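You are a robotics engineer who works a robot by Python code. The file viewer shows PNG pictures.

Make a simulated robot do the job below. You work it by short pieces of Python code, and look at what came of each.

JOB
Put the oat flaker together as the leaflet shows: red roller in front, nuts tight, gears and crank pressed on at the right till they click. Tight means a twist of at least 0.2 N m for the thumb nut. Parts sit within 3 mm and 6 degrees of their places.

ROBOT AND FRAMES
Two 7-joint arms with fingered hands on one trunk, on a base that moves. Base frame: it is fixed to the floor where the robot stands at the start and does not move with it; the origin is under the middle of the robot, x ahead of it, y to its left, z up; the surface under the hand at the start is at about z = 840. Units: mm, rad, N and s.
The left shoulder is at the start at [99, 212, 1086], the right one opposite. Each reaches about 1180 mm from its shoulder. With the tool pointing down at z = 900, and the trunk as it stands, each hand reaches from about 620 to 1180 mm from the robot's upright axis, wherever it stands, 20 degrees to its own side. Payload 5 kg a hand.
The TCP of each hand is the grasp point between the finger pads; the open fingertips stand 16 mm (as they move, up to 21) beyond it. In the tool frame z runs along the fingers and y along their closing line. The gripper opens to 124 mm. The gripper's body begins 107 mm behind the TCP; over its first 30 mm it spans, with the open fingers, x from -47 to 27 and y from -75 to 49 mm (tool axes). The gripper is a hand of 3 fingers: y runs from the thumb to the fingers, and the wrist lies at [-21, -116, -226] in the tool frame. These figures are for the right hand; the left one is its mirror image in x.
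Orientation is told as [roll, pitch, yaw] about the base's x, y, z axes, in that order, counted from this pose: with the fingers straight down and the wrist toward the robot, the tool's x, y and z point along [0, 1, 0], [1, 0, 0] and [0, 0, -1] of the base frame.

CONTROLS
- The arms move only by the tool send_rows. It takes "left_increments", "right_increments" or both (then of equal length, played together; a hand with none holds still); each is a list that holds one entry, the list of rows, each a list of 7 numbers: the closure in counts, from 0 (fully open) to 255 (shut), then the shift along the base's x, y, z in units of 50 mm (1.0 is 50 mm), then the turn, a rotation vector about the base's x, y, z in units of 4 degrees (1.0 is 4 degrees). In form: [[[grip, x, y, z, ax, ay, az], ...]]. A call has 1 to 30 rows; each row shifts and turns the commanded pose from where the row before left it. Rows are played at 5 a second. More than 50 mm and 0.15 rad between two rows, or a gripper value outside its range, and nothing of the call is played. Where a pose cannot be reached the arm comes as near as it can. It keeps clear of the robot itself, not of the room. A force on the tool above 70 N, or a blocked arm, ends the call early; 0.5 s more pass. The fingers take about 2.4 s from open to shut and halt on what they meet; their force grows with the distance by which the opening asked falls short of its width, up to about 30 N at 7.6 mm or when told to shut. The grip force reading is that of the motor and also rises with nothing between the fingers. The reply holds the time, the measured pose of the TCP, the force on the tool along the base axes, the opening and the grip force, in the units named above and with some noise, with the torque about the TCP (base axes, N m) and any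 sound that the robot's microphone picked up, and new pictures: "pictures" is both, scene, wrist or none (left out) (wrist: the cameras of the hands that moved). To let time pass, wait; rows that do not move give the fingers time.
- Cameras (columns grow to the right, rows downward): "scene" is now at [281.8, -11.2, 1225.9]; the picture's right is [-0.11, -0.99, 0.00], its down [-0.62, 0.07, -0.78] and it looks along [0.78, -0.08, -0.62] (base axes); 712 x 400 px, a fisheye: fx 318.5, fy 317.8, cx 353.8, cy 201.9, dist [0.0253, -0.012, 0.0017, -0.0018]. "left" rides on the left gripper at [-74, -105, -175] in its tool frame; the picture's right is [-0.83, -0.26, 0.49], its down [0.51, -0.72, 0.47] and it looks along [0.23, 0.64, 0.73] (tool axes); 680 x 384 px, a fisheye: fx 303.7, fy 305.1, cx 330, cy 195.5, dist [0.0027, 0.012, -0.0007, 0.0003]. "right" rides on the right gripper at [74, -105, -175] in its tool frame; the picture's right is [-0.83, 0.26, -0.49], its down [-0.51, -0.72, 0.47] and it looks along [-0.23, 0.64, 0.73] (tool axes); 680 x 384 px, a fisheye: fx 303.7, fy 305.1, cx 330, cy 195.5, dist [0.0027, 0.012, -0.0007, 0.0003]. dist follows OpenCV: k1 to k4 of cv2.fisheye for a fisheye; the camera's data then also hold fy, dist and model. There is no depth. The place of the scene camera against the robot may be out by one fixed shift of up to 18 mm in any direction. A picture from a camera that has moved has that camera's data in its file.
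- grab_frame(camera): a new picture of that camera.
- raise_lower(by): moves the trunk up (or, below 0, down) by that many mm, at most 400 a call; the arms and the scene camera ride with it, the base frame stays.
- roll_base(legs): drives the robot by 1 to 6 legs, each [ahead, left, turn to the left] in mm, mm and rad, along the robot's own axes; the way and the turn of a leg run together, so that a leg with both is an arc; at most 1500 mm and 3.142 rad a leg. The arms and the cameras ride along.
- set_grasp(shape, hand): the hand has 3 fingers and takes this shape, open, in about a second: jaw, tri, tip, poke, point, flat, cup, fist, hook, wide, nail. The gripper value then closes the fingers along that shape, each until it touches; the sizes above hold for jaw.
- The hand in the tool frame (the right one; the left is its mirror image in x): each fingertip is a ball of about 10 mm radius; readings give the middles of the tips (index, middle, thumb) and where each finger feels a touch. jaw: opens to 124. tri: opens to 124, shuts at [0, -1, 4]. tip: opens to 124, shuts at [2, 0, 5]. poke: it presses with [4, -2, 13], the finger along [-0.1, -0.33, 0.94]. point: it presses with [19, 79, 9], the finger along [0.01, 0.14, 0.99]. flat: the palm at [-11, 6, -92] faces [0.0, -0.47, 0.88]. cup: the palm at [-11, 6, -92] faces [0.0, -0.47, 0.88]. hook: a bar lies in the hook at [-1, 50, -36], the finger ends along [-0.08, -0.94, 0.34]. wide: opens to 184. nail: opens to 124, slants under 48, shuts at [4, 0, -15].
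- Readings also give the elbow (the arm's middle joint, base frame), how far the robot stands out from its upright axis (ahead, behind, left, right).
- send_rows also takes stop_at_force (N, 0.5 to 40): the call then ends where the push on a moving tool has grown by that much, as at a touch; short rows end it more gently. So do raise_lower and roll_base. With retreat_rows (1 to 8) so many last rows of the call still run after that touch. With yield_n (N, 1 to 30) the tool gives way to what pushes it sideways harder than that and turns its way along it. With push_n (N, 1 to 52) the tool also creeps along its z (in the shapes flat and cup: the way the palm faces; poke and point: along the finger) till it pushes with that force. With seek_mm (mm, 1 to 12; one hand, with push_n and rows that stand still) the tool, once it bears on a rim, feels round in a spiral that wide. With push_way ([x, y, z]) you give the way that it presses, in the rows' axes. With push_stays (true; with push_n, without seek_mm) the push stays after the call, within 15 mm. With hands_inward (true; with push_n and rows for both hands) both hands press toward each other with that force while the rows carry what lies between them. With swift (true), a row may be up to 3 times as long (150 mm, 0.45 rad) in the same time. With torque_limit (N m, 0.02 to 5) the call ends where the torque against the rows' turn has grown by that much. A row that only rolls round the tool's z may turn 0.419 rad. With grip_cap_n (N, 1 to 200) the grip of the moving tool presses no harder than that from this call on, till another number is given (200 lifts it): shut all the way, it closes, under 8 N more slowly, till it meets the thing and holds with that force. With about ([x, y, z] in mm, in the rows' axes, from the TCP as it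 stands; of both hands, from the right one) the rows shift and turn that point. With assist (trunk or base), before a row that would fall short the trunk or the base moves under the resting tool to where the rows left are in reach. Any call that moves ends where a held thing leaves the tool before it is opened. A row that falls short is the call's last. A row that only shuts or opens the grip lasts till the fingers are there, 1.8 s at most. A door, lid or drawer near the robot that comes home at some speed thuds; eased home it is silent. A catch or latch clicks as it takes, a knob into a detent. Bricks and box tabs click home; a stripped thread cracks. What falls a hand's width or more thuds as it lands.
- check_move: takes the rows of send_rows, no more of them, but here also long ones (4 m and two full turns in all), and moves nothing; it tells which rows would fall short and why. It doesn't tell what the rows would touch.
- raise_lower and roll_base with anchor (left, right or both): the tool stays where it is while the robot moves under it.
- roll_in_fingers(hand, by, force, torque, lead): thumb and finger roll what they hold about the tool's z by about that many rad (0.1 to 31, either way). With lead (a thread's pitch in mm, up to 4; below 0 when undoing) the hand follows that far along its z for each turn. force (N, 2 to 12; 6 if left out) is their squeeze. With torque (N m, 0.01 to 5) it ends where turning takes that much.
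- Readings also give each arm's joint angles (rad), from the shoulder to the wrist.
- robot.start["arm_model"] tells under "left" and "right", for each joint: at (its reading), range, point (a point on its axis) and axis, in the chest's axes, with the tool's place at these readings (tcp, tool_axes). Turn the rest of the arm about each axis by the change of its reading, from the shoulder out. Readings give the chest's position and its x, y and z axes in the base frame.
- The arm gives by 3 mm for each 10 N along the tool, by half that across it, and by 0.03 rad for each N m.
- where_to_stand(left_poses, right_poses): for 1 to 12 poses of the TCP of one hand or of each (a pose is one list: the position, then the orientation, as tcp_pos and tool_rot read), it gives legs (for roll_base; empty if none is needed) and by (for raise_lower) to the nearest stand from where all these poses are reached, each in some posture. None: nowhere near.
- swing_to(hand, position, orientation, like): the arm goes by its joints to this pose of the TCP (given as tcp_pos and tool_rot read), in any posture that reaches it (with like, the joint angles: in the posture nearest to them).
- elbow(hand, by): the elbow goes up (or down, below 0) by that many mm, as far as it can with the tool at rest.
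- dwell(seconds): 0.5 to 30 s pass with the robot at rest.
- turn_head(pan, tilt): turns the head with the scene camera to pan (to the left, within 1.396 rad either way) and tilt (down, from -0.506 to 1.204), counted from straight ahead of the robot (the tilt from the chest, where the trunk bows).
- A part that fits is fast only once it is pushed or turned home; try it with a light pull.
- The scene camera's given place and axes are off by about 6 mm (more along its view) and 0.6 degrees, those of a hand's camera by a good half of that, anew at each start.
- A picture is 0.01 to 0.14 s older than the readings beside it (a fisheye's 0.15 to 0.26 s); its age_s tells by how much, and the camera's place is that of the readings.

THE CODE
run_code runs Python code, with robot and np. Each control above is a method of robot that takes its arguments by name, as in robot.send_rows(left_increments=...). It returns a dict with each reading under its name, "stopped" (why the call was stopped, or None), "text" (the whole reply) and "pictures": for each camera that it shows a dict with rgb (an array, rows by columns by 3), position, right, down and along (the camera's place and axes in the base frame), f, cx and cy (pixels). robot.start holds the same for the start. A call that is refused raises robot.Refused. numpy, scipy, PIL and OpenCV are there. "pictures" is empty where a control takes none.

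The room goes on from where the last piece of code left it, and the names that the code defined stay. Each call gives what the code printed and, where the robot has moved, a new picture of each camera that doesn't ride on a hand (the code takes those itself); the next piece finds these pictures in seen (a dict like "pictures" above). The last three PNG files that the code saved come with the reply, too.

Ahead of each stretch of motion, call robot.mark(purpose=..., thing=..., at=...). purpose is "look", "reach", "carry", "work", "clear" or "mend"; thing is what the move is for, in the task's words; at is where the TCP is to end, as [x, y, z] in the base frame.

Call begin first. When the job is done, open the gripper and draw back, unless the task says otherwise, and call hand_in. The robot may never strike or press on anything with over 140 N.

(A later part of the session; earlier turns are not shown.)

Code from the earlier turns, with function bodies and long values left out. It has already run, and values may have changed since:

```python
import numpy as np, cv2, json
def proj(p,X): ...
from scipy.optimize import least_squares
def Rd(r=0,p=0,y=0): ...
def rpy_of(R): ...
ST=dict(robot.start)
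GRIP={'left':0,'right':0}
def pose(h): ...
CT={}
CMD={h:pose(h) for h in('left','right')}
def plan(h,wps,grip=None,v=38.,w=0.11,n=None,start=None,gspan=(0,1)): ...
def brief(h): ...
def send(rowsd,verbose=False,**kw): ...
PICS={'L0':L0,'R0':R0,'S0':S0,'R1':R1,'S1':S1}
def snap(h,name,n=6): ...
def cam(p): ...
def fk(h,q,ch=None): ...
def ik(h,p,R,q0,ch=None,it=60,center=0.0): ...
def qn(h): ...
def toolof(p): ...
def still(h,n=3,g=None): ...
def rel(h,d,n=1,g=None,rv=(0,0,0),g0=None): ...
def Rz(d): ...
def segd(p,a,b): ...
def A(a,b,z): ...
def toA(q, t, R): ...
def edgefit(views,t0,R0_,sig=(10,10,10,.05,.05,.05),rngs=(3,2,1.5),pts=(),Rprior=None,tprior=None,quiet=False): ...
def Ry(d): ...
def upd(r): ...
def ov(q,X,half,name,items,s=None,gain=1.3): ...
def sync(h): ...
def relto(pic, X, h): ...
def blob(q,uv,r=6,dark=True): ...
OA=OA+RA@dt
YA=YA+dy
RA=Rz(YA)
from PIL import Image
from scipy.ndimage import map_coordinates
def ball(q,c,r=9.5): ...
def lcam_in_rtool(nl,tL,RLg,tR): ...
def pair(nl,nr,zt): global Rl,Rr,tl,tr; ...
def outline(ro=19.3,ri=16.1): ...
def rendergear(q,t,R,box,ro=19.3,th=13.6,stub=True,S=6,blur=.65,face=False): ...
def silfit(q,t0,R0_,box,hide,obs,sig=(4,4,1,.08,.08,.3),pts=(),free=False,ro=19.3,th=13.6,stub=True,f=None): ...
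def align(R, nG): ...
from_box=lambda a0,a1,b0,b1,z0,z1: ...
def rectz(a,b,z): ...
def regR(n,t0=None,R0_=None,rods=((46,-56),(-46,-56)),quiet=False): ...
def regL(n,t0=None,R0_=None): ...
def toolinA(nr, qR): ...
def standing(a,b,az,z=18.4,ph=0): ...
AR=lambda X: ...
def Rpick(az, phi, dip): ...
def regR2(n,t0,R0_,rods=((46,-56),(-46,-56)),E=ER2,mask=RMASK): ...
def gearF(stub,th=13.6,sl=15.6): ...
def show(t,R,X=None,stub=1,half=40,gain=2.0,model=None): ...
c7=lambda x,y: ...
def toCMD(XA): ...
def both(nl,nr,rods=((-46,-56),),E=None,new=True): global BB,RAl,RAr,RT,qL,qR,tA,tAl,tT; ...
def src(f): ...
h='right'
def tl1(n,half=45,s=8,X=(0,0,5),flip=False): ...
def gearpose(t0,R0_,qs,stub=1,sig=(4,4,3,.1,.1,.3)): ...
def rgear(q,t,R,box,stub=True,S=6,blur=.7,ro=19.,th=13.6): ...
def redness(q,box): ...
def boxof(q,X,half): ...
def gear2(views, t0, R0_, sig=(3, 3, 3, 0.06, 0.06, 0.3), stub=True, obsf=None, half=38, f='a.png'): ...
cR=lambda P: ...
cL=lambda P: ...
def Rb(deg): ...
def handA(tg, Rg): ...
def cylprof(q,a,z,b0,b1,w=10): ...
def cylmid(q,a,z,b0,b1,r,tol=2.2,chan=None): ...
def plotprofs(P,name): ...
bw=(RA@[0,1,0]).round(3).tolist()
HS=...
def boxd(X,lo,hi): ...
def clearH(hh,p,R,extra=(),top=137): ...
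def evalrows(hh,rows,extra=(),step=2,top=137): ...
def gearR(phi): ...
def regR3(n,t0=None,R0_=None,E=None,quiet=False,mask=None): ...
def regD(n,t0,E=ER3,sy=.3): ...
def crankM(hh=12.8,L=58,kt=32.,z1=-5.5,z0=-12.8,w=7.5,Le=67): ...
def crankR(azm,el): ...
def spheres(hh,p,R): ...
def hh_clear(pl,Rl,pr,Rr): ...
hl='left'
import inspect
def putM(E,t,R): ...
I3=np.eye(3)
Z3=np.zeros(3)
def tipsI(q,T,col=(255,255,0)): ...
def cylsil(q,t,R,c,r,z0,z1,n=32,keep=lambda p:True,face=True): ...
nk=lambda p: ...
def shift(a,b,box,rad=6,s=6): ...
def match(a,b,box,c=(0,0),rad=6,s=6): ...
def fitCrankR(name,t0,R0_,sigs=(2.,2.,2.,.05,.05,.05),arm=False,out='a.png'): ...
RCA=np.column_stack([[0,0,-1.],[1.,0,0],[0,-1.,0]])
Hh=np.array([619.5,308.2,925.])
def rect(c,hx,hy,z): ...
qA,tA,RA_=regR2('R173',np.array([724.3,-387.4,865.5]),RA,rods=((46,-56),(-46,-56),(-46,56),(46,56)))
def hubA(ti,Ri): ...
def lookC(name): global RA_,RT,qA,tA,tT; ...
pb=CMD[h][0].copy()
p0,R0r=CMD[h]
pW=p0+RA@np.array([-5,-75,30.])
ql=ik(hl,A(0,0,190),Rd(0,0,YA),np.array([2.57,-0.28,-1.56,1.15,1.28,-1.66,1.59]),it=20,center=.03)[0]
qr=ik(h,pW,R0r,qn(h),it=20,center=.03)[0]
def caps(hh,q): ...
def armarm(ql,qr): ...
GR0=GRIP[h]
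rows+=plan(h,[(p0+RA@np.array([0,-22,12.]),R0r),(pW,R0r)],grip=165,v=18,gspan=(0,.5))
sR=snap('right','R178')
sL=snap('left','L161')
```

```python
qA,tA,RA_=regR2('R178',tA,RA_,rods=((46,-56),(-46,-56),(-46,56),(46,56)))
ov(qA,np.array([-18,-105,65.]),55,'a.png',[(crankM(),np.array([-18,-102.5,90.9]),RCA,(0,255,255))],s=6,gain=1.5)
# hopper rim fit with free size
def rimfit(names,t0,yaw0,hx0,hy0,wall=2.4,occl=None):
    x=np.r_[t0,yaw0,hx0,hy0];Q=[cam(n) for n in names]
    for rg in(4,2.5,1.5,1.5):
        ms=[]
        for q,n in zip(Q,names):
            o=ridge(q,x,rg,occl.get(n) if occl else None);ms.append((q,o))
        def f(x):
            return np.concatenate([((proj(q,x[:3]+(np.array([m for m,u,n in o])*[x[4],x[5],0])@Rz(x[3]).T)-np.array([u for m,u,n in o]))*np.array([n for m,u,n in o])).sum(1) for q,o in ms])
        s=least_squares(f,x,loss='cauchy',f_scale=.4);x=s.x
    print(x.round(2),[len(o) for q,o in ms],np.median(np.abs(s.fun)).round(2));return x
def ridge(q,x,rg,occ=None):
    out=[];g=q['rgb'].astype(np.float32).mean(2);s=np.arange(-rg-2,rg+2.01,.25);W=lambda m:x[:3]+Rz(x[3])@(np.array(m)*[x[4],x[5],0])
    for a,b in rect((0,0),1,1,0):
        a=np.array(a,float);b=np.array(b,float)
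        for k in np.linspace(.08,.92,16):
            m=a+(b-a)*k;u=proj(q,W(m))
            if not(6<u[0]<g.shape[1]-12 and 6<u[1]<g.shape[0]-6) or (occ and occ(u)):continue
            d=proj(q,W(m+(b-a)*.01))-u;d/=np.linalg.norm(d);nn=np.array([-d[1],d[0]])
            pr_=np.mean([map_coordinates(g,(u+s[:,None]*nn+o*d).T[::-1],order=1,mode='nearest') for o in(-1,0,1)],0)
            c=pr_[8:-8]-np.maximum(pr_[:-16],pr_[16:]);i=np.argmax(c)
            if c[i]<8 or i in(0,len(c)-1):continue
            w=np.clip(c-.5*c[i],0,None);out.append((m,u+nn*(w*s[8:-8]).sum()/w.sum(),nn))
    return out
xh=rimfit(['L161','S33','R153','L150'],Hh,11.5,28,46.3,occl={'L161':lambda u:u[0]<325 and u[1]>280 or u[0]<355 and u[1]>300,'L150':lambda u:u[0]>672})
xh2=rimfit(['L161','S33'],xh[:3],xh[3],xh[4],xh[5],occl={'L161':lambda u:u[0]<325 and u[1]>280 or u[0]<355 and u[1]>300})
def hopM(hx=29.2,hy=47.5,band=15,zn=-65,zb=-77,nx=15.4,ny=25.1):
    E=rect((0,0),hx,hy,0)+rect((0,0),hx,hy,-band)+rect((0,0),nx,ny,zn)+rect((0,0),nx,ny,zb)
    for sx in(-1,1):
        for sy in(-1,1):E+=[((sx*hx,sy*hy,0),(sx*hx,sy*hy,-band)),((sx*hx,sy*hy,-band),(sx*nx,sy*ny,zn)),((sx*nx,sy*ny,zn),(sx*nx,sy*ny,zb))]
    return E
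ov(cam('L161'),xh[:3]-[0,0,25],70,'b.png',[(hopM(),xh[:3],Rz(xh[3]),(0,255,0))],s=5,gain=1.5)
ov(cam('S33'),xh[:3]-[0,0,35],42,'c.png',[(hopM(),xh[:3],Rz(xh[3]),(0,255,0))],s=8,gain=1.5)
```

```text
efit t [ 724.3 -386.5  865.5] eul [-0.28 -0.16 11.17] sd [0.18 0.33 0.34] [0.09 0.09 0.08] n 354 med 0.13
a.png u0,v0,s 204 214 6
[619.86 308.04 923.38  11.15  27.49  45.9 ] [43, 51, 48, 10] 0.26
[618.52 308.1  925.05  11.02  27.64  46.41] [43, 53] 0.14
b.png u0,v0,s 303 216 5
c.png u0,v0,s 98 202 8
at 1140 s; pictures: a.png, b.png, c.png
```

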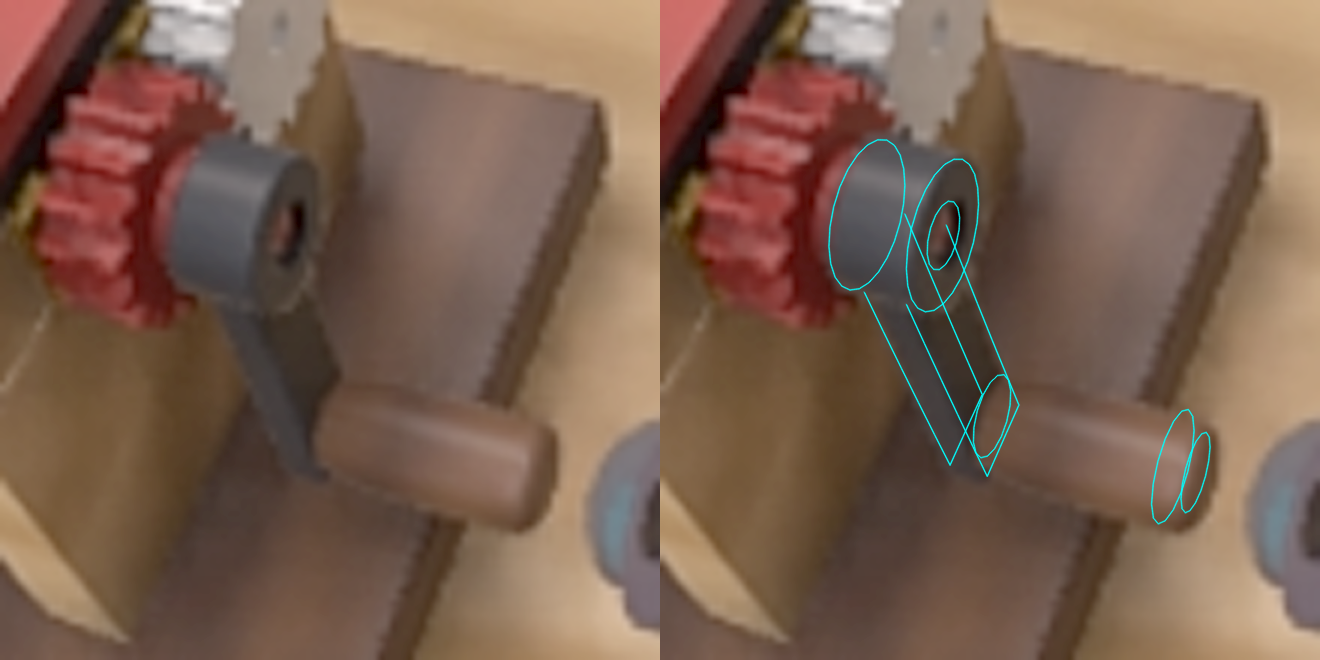

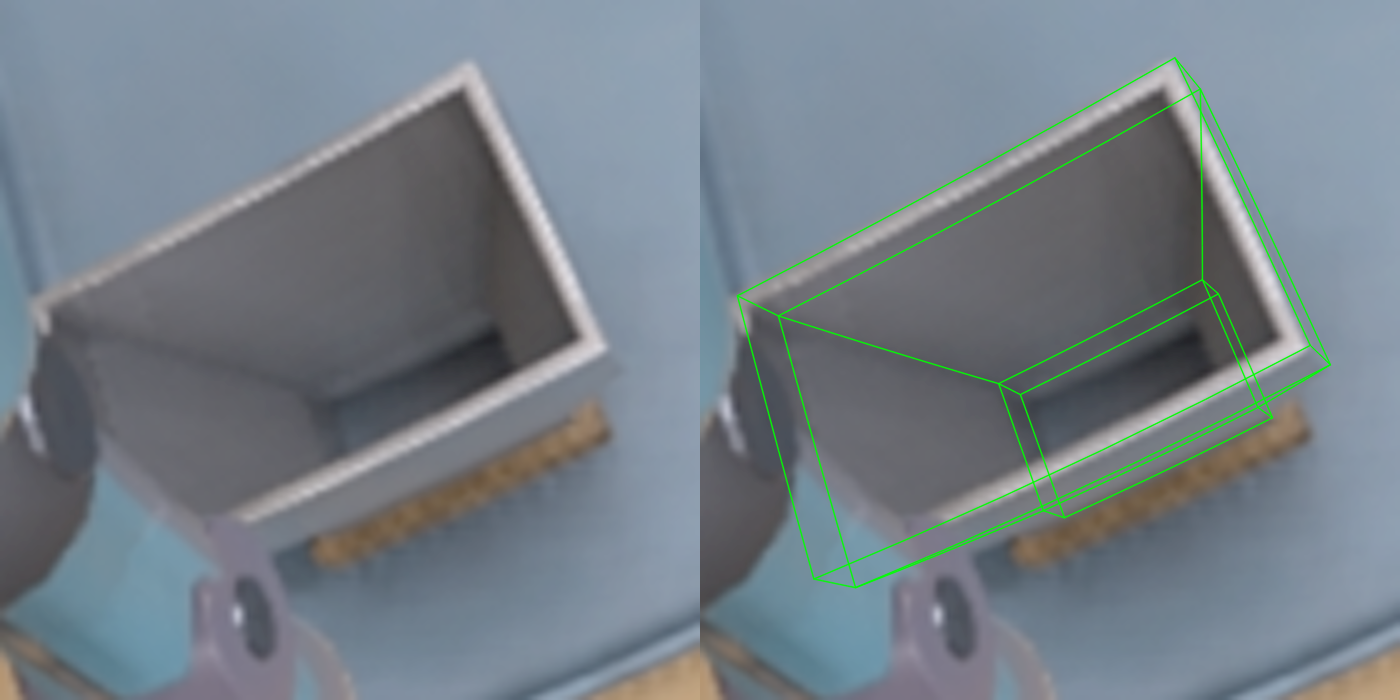

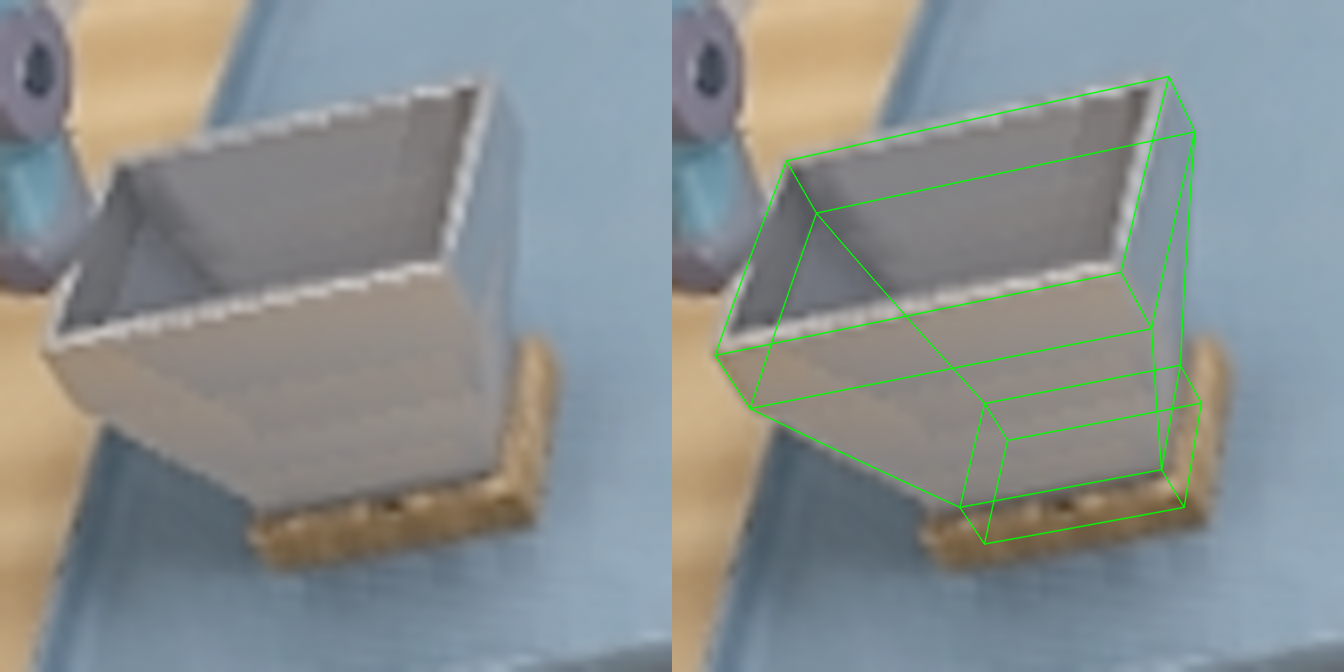

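```python
CMD[hl]=sync(hl)
HT=np.array([619.3,308.1,924.3]);RH=Rd(0,0,11.1)
pG=relto(PICS['L161'],HT+[0,0,-5.0],hl);print(pG)
robot.mark(purpose='reach',thing='hopper',at=pG.round().tolist())
r=send({hl:plan(hl,[(pG,RH)],grip=88,v=14)})
print(ST['left_fingertips'])
sL=snap('left','L162');sS=snap('scene','S34')
xh3=rimfit(['L162','S34'],HT,11.1,27.6,46.2,occl={'L162':lambda u:u[0]<330})
tl,Rtl=toolof(sL);T=[tl+Rtl@np.array(x) for x in ST['left_fingertips']];print([np.round(Rz(xh3[3]).T@(x-xh3[:3]),1) for x in T])
q=cam('L162');ov(q,xh3[:3],90,'b.png',[(hopM(),xh3[:3],Rz(xh3[3]),(0,255,0))]+tipsI(q,T),s=4,gain=1.5)
q=cam('S34');ov(q,xh3[:3]-[0,0,15],50,'c.png',[(hopM(),xh3[:3],Rz(xh3[3]),(0,255,0))]+tipsI(q,T),s=7,gain=1.5)
```

```text
[619.76842168 307.66147637 919.54867893]
  >> ["left joints allow a turn about the tool's z of: [4.189, -1.745]"]
left: t=1141.7 pos=[621.9, 306.9, 919.3] rpy=[0.3, 0.0, 11.1] F=[0.7, 0.3, 0.0] T=[0.01, 0.02, 0.02] open=83.9 gf=1.6
[[-7.8, 50.8, 5.2], [15.0, 52.2, 4.8], [-0.3, -54.2, 4.8]]
[619.25 303.13 924.95  11.23  27.69  43.  ] [30, 36] 0.09
[array([ 52.5,  -4.9, -10.7]), array([ 54. ,  17.9, -10.2]), array([-52.5,   3.1, -10.1])]
b.png u0,v0,s 235 165 4
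c.png u0,v0,s 87 184 7
at 1142 s; pictures: scene, b.png, c.png
```

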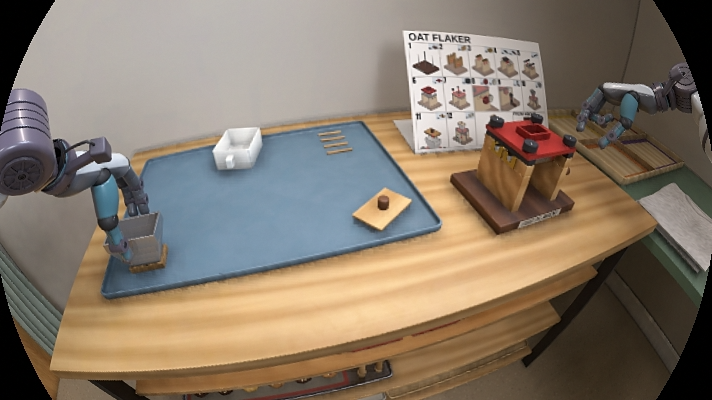

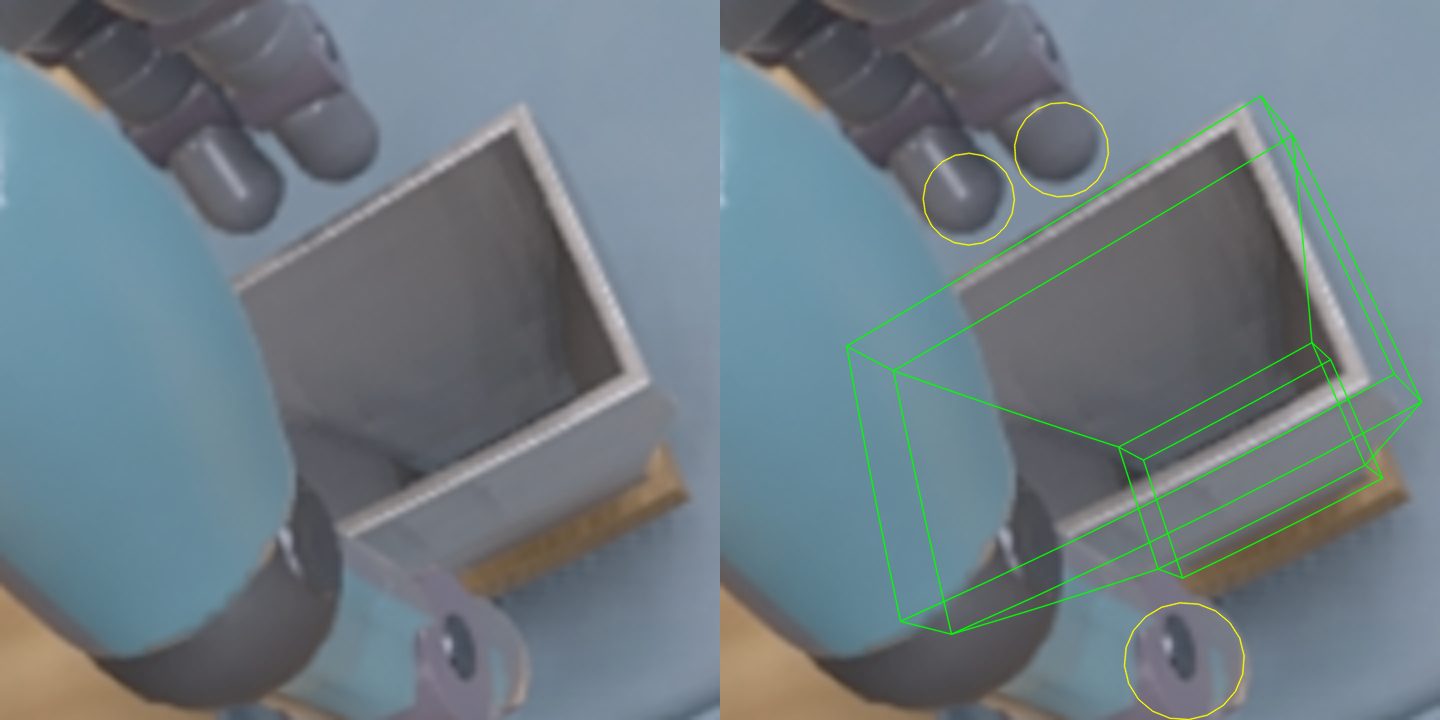

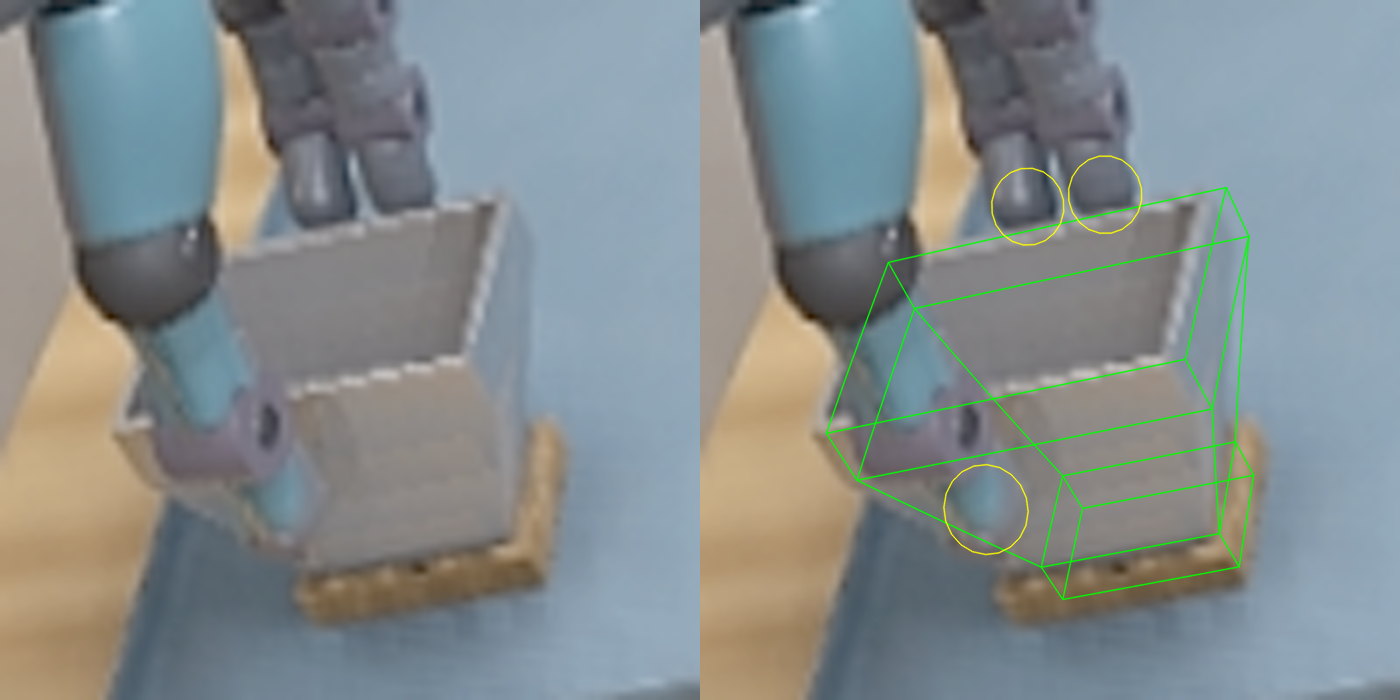

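```python
r=send({hl:rel(hl,[0,0,0],1,g=128)+still(hl,4,g=255)},grip_cap_n=8)
print(ST['left_fingertips'],ST.get('left_touch'))
if 50<ST['left_opening']<62:
    robot.mark(purpose='carry',thing='hopper',at=A(0,0,215).round().tolist())
    r=send({hl:plan(hl,[(CMD[hl][0]+[0,0,45],None)],v=9)},stop_at_force=5)
    print(ST['left_fingertips'],ST.get('left_touch'))
sL=snap('left','L163');sS=snap('scene','S35')
tl,Rtl=toolof(sL);c=tl+[0,0,5.5]
q=cam('L163');ov(q,c,90,'b.png',[(hopM(),c,RH,(0,255,0))],s=4,gain=1.5)
q=cam('S35');ov(q,c-[0,0,45],55,'c.png',[(hopM(),c,RH,(0,255,0))],s=6,gain=1.5)
```

```text
>> ["left joints allow a turn about the tool's z of: [4.189, -1.745]"]
left: t=1144.1 pos=[621.9, 306.8, 919.3] rpy=[0.3, 0.0, 11.1] F=[-0.3, 0.0, 0.2] T=[0.04, -0.01, 0.01] open=53.1 gf=7.9
[[-9.0, 34.8, 5.1], [16.0, 34.6, 4.6], [0.1, -39.8, 4.0]] [[-8.8, 27.3, 4.9], [15.9, 26.8, 4.6], [0.2, -30.6, 4.2]]
  >> ["left joints allow a turn about the tool's z of: [4.014, -1.745]"]
left: t=1146.4 pos=[618.9, 306.0, 963.7] rpy=[0.3, 0.0, 11.1] F=[0.2, -1.5, -0.9] T=[-0.03, 0.01, -0.01] open=52.2 gf=7.8
[[-9.0, 34.8, 5.1], [16.0, 34.6, 4.6], [0.1, -39.8, 4.0]] [[-8.5, 26.8, 4.9], [15.9, 26.9, 4.8], [-0.3, -30.6, 3.9]]
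b.png u0,v0,s 230 165 4
c.png u0,v0,s 76 171 6
at 1146 s; pictures: scene, b.png, c.png
```

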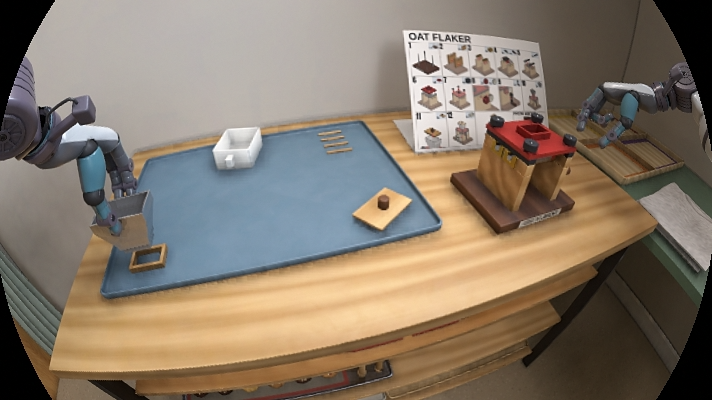

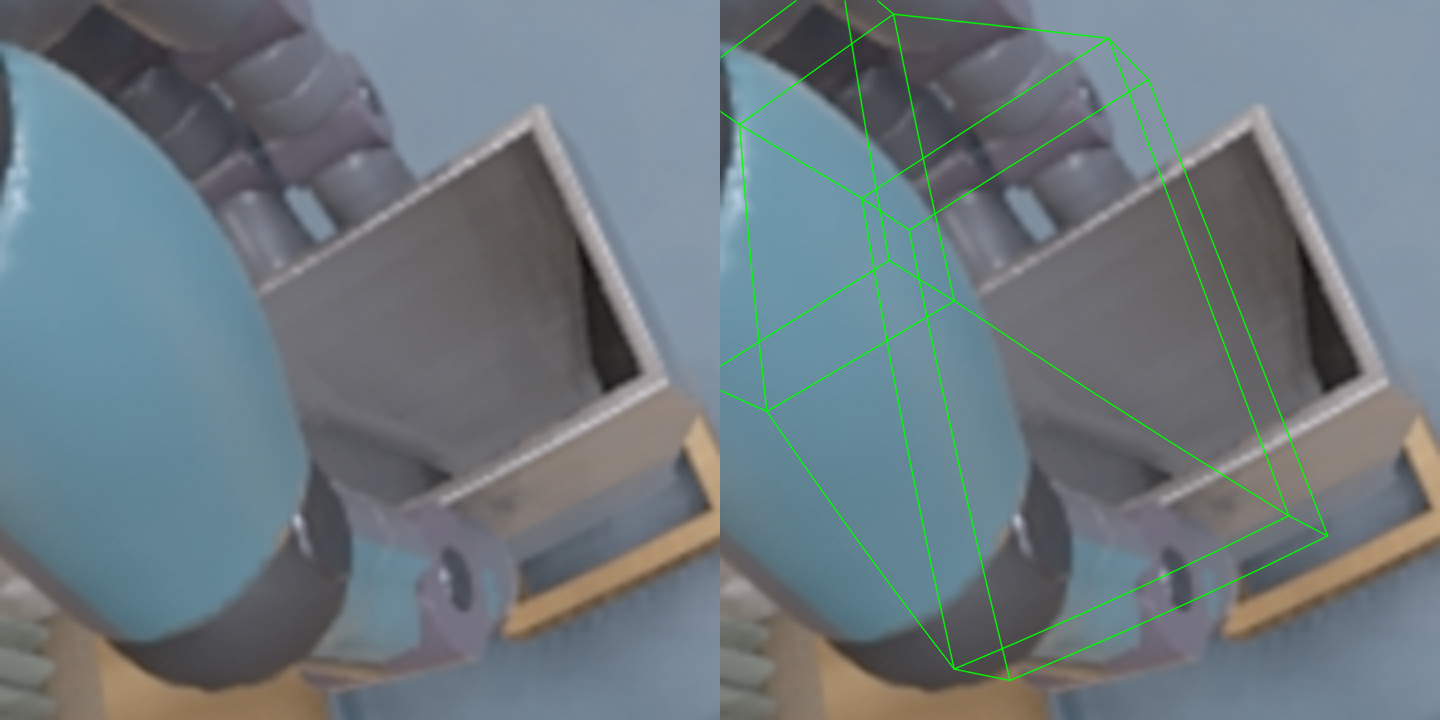

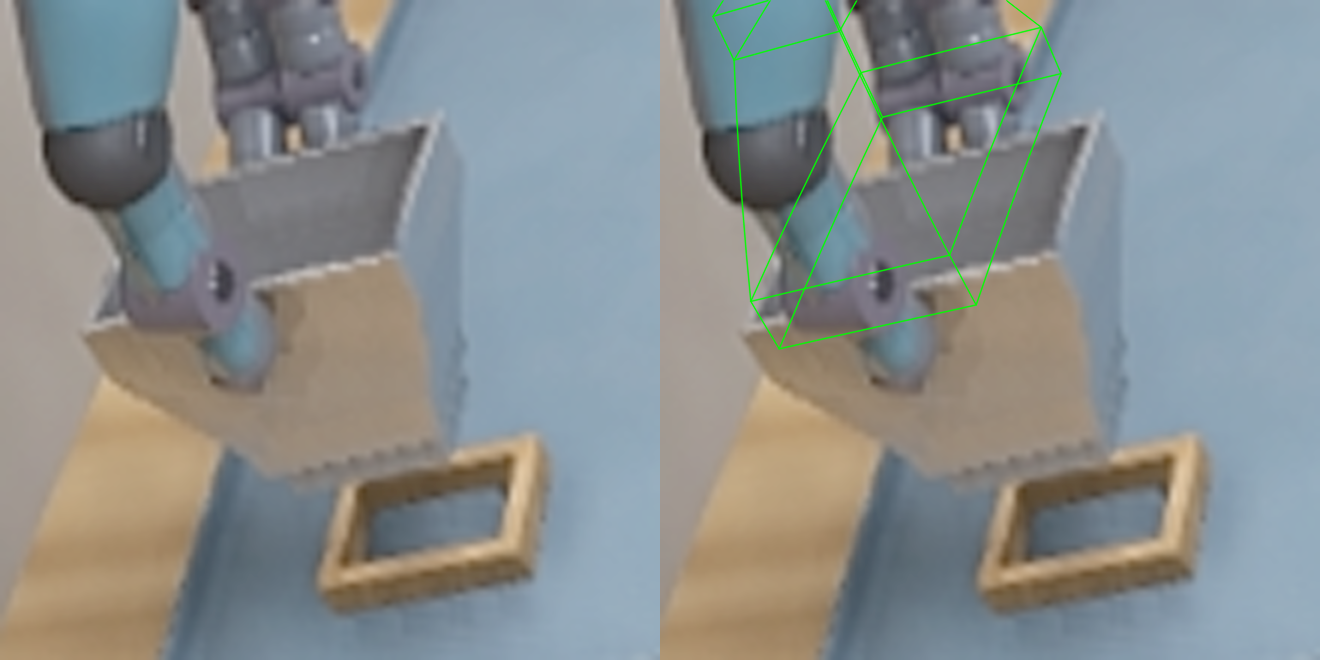

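```python
def rimfix(names,t0,yaw0,hx=27.6,hy=46.2,occl=None,prior=None):
    x=np.r_[t0,yaw0];Q=[cam(n) if isinstance(n,str) else n for n in names];x0=x.copy()
    for rg in(4,2.5,1.5,1.5):
        ms=[(q,ridge(q,np.r_[x,hx,hy],rg,occl[i] if occl else None)) for i,q in enumerate(Q)]
        def f(x):
            r=[((proj(q,x[:3]+(np.array([m for m,u,n in o])*[hx,hy,0])@Rz(x[3]).T)-np.array([u for m,u,n in o]))*np.array([n for m,u,n in o])).sum(1) for q,o in ms]
            return np.concatenate(r+[(x-x0)/(np.array(prior) if prior is not None else 30)])
        s=least_squares(f,x,loss='cauchy',f_scale=.4);x=s.x
    print(x.round(2),[len(o) for q,o in ms],np.median(np.abs(s.fun)).round(2));return x
occL=lambda u:u[0]<312 or (u[0]<350 and u[1]>280)
xl=rimfix(['L163'],tl+Rtl@[0,-1.9,-5.5],11.1,occl=[occL])
tHL=Rtl.T@(xl[:3]-tl);print('in tool',tHL.round(1),xl[3]-np.degrees(rpy_of(Rtl))[2])
xs=rimfix(['L163','S35'],xl[:3],11.1,occl=[occL,lambda u:u[0]<121]);print(Rtl.T@(xs[:3]-tl))
q=cam('S35');ov(q,xs[:3]-[0,0,45],45,'c.png',[(hopM(28.8,47.4),xs[:3],Rz(xs[3]),(0,255,0))],s=8,gain=1.5)
CMD[hl]=sync(hl);pL,RL=CMD[hl]
RHt=Rd(0,0,YA);pH=A(1.9,0,226)
wpsL=[(pL+[8,-40,75],RL),([680,-20,1108],RHt),([715,-290,1112],RHt),(pH,RHt)]
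rowsL=plan(hl,wpsL,v=32);print(len(rowsL))
exH=[(0,-2,60,25),(15,-2,60,18),(-15,-2,60,18),(30,-2,5,32),(-30,-2,5,32)]
evalrows(hl,rowsL,exH,step=3)
print(robot.check_move(left_increments=[rowsL[:30]])['text'])
```

```text
[619.21 306.86 969.71  11.66] [29] 0.05
in tool [ 0.3 -2.5 -5.4] 0.6688361481691825
[620.27 307.47 967.49  11.46] [28, 24] 0.1
[ 0.65783242 -1.31108656 -3.17929804]
c.png u0,v0,s 86 183 8
26
0 [621. 303. 973.] [ 2.17  1.28 -1.23  2.33  1.17 -1.58  1.19] e 0.0 clr [536, 550, -25, 135, 42] arm 561 599 cam 108
3 [ 629.  262. 1042.] [ 2.29  1.14 -1.19  2.27  1.27 -1.72  1.23] e 0.0 clr [512, 529, 32, 157, 111] arm 542 583 cam 108
6 [ 644.  184. 1075.] [ 2.39  0.95 -1.24  2.21  1.3  -1.8   1.35] e 0.0 clr [450, 471, 89, 196, 144] arm 486 529 cam 108
9 [ 662.   86. 1098.] [ 2.49  0.72 -1.33  2.1   1.32 -1.82  1.48] e 0.0 clr [356, 399, 174, 263, 167] arm 415 462 cam 108
12 [ 679.  -14. 1108.] [ 2.55  0.51 -1.41  1.96  1.33 -1.8   1.57] e 0.0 clr [262, 336, 266, 342, 177] arm 345 403 cam 108
15 [ 692. -107. 1110.] [ 2.59  0.32 -1.46  1.81  1.34 -1.77  1.63] e 0.0 clr [177, 287, 349, 419, 179] arm 275 362 cam 108
18 [ 704. -202. 1112.] [ 2.62  0.12 -1.5   1.62  1.34 -1.74  1.64] e 0.0 clr [95, 258, 435, 501, 181] arm 218 340 cam 108
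21 [ 716. -296. 1112.] [ 2.63 -0.08 -1.52  1.38  1.34 -1.71  1.61] e 0.0 clr [29, 252, 524, 586, 181] arm 187 334 cam 108
24 [ 726. -378. 1094.] [ 2.61 -0.27 -1.54  1.13  1.32 -1.68  1.56] e 0.0 clr [6, 239, 598, 657, 163] arm 171 320 cam 108
25 [ 727. -387. 1092.] [ 2.61 -0.29 -1.54  1.11  1.31 -1.67  1.55] e 0.0 clr [4, 237, 606, 665, 161] arm 170 319 cam 108
every row is in reach
left fingertips at the last pose, as now bent (base frame): [[762.0, -389.0, 1088.0], [758.0, -364.0, 1087.0], [688.0, -395.0, 1088.0]]
at 1146 s; pictures: scene, c.png
```

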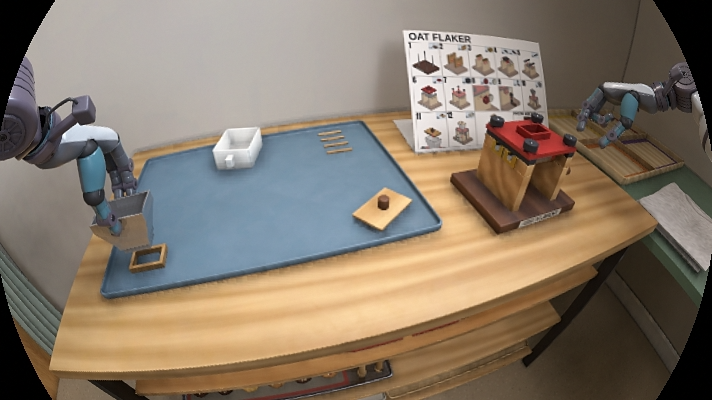

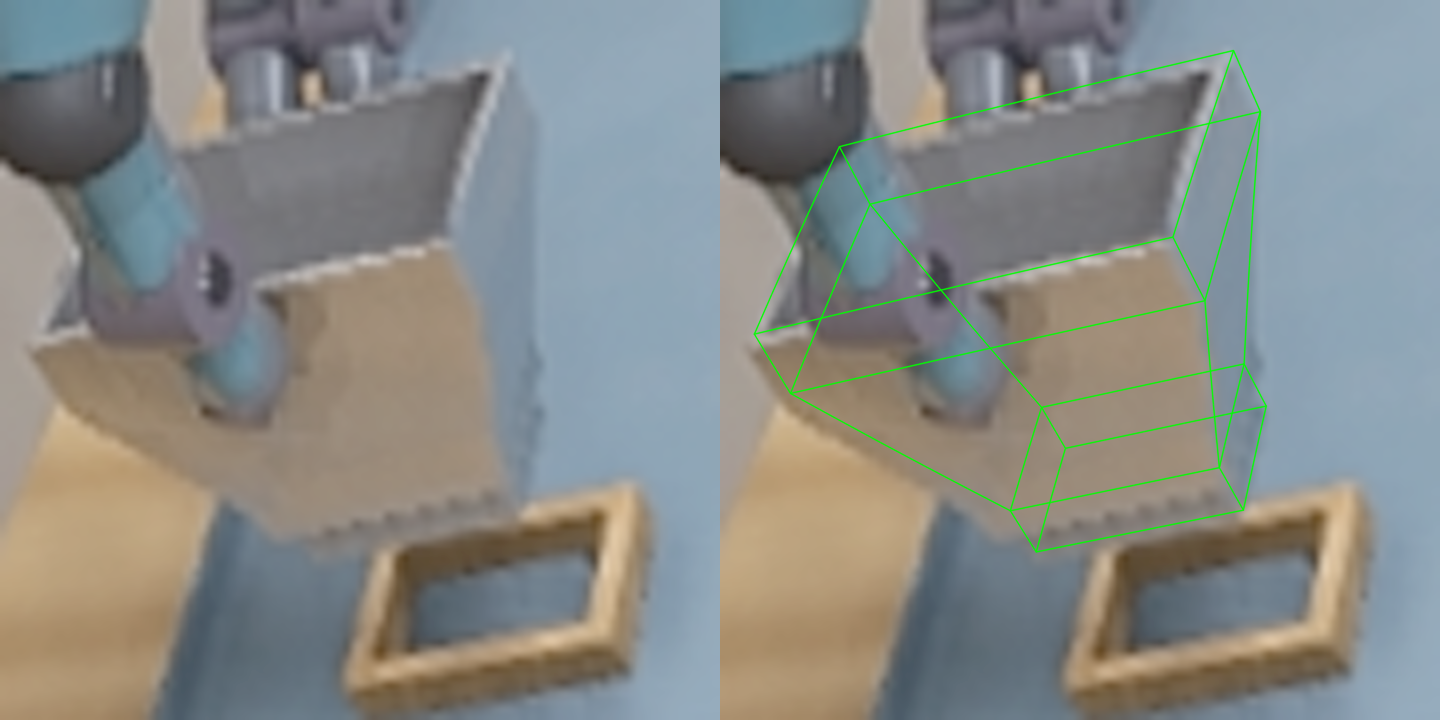

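```python
rowsL=plan(hl,wpsL,v=29)
r=send({hl:rowsL})
print(ST['left_fingertips'],ST.get('left_touch'))
sL=snap('left','L164');sS=snap('scene','S36');sR=snap('right','R179')
Image.fromarray(sR['rgb']).resize((1360,768)).save('a.png');Image.fromarray(sL['rgb']).resize((1360,768)).save('b.png')
```

```text
>> ["left joints allow a turn about the tool's z of: [2.443, -0.349]"]
left: t=1152.7 pos=[726.9, -387.1, 1092.1] rpy=[-0.2, -0.2, 11.1] F=[-0.6, 0.7, -1.3] T=[-0.01, -0.03, 0.01] open=51.8 gf=8.5
[[-7.1, 34.3, 4.8], [15.5, 34.5, 4.7], [0.1, -39.8, 4.0]] [[-8.0, 27.1, 4.8], [15.1, 26.2, 5.1], [0.5, -31.0, 4.7]]
at 1153 s; pictures: scene, a.png, b.png
```

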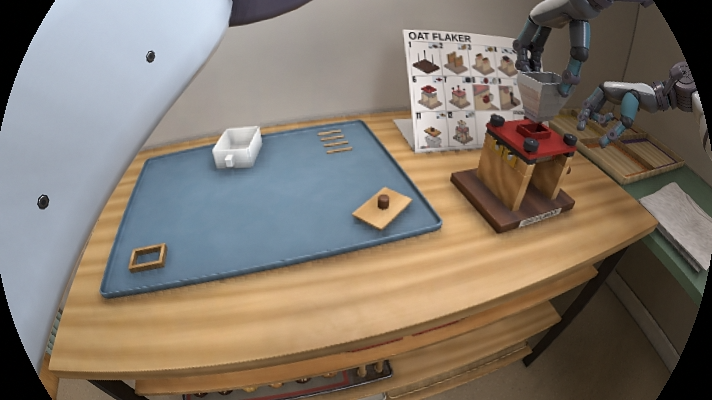

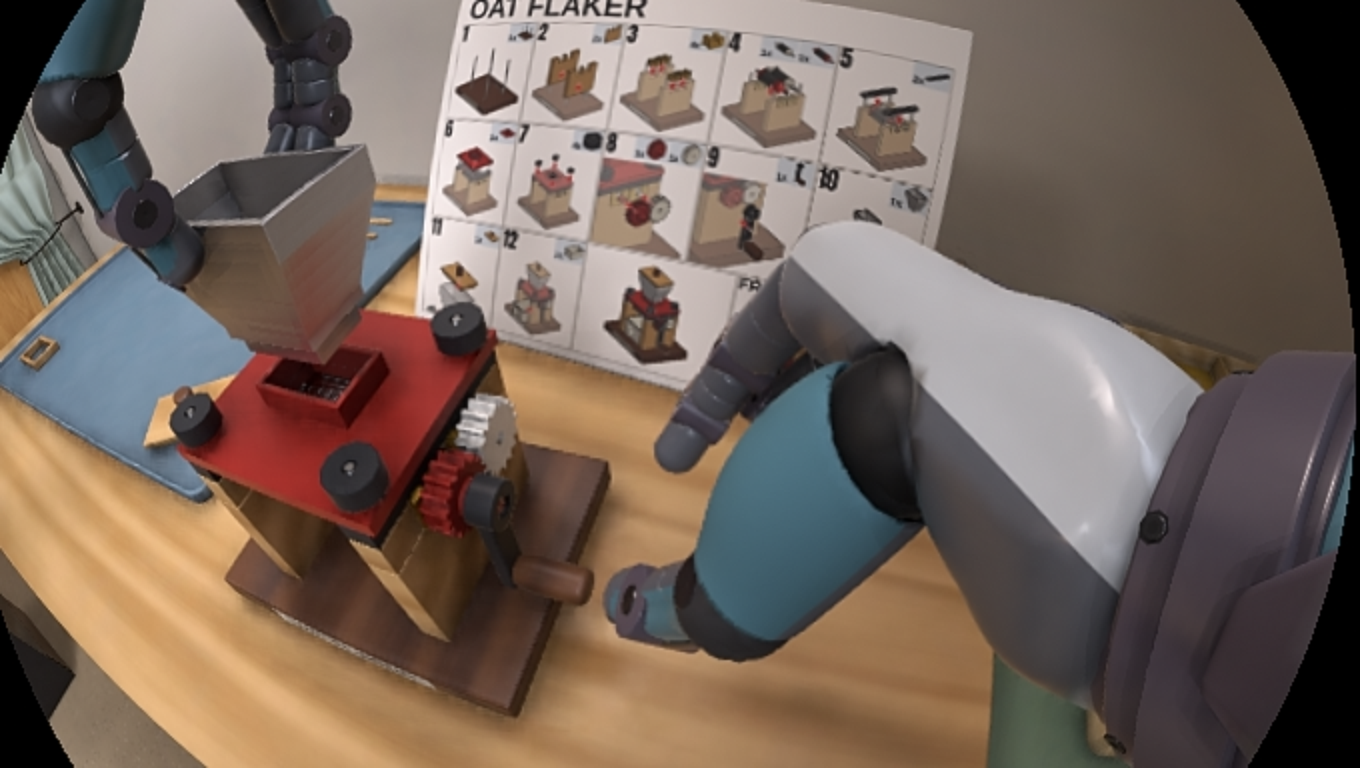

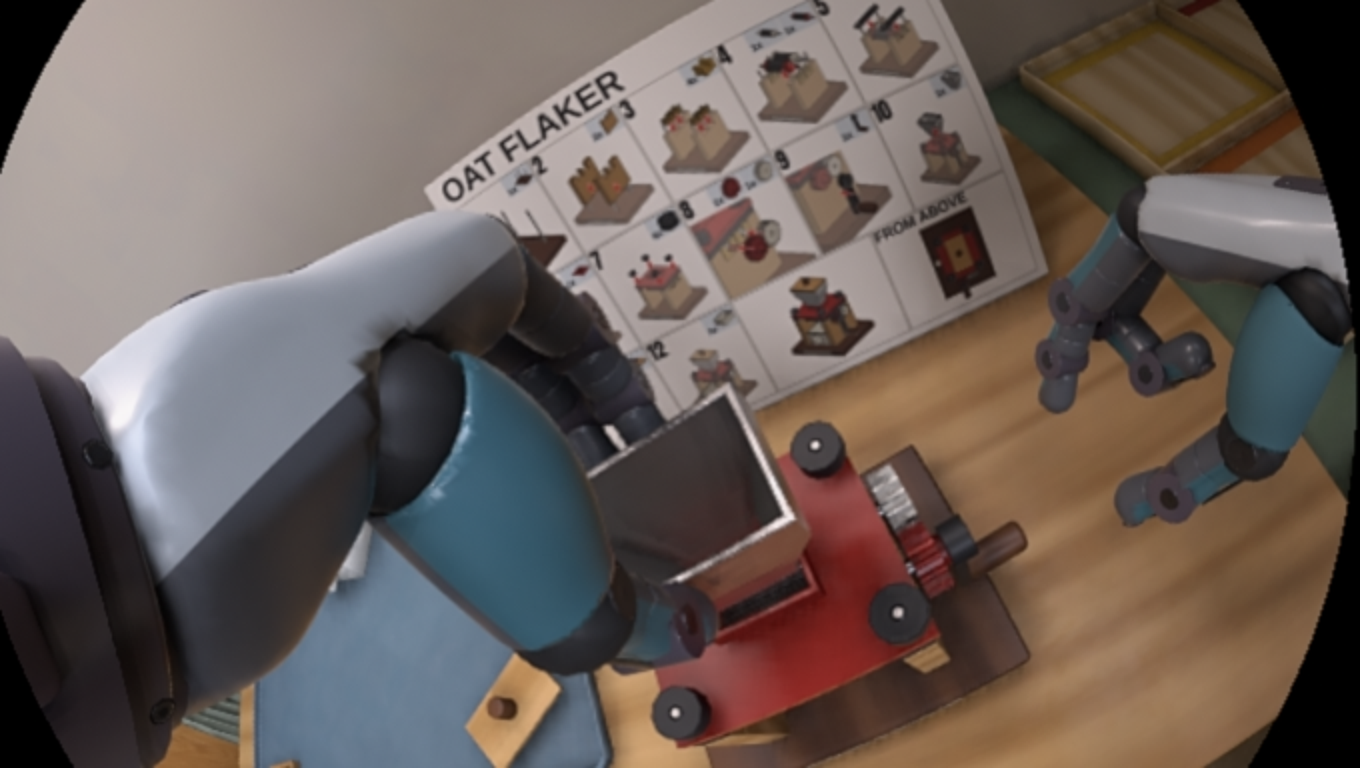

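```python
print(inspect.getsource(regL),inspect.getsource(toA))
qA,tA,RA_=regR2('R179',tA,RA_,rods=((46,-56),(-46,-56),(-46,56)))
def regLp(n,rods=((46,-56),(-46,-56),(-46,56)),t0=np.array([724,-386,867.5]),E=None):
    qq=cam(n);q=toA(qq,t0,RA);pts=[]
    for a,b in rods:
        uv=blob(q,blob(q,proj(q,[a,b,136.3]),6,False),3,False);pts.append((qq,(a,b,136.3),uv))
    E=E or [((-59.8,-40,119.7),(-59.8,40,119.7)),((-28,-68.3,119.7),(28,-68.3,119.7)),((-80,-108.7,0),(-35,-108.7,0)),((20,-108.7,0),(80,-108.7,0)),((-83.7,-100,0),(-83.7,-20,0))]
    t,R=edgefit([(qq,E)],t0,RA,sig=(4,4,4,.008,.008,.008),rngs=(4,2.5,1.5),pts=pts*2);return toA(qq,t,R),t,R
qLA,tLA,RLA=regLp('L164')
xa=rimfix([qLA,qA],[0,0,232],0,occl=[occL,lambda u:u[0]<100 and u[1]>98]);xa1=rimfix([qLA],[0,0,232],0,occl=[occL])
col=rect((0,0),18.8,28.3,132.7)+rect((0,0),16,25.7,132.7)
ov(qA,np.array([0,0,180.]),75,'a.png',[(hopM(28.8,47.4),xa[:3],Rz(xa[3]),(0,255,0)),(col,Z3,I3,(0,255,255))],s=5,gain=1.6)
ov(qLA,np.array([0,0,180.]),75,'b.png',[(hopM(28.8,47.4),xa[:3],Rz(xa[3]),(0,255,0)),(col,Z3,I3,(0,255,255))],s=5,gain=1.6)
ov(qA,np.array([0,0,150.]),40,'c.png',[(hopM(28.8,47.4),xa[:3],Rz(xa[3]),(0,255,0)),(col,Z3,I3,(0,255,255))],s=9,gain=1.8)
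```

```text
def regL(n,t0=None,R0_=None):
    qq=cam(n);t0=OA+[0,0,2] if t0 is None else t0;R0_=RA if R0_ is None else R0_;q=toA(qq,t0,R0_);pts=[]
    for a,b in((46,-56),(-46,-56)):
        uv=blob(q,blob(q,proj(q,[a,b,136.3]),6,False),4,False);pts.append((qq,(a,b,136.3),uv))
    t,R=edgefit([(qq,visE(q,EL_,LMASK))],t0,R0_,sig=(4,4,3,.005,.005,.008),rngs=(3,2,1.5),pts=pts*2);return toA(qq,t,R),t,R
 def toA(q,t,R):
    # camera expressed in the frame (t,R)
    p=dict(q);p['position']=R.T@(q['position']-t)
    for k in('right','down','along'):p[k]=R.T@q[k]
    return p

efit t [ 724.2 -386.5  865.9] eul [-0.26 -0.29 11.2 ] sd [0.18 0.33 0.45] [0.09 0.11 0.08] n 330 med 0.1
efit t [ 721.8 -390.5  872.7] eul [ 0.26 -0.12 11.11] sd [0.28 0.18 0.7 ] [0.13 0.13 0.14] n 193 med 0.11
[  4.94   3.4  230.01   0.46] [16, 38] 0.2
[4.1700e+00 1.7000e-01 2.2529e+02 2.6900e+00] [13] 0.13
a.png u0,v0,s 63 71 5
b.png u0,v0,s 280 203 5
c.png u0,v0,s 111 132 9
at 1153 s; pictures: a.png, b.png, c.png
```

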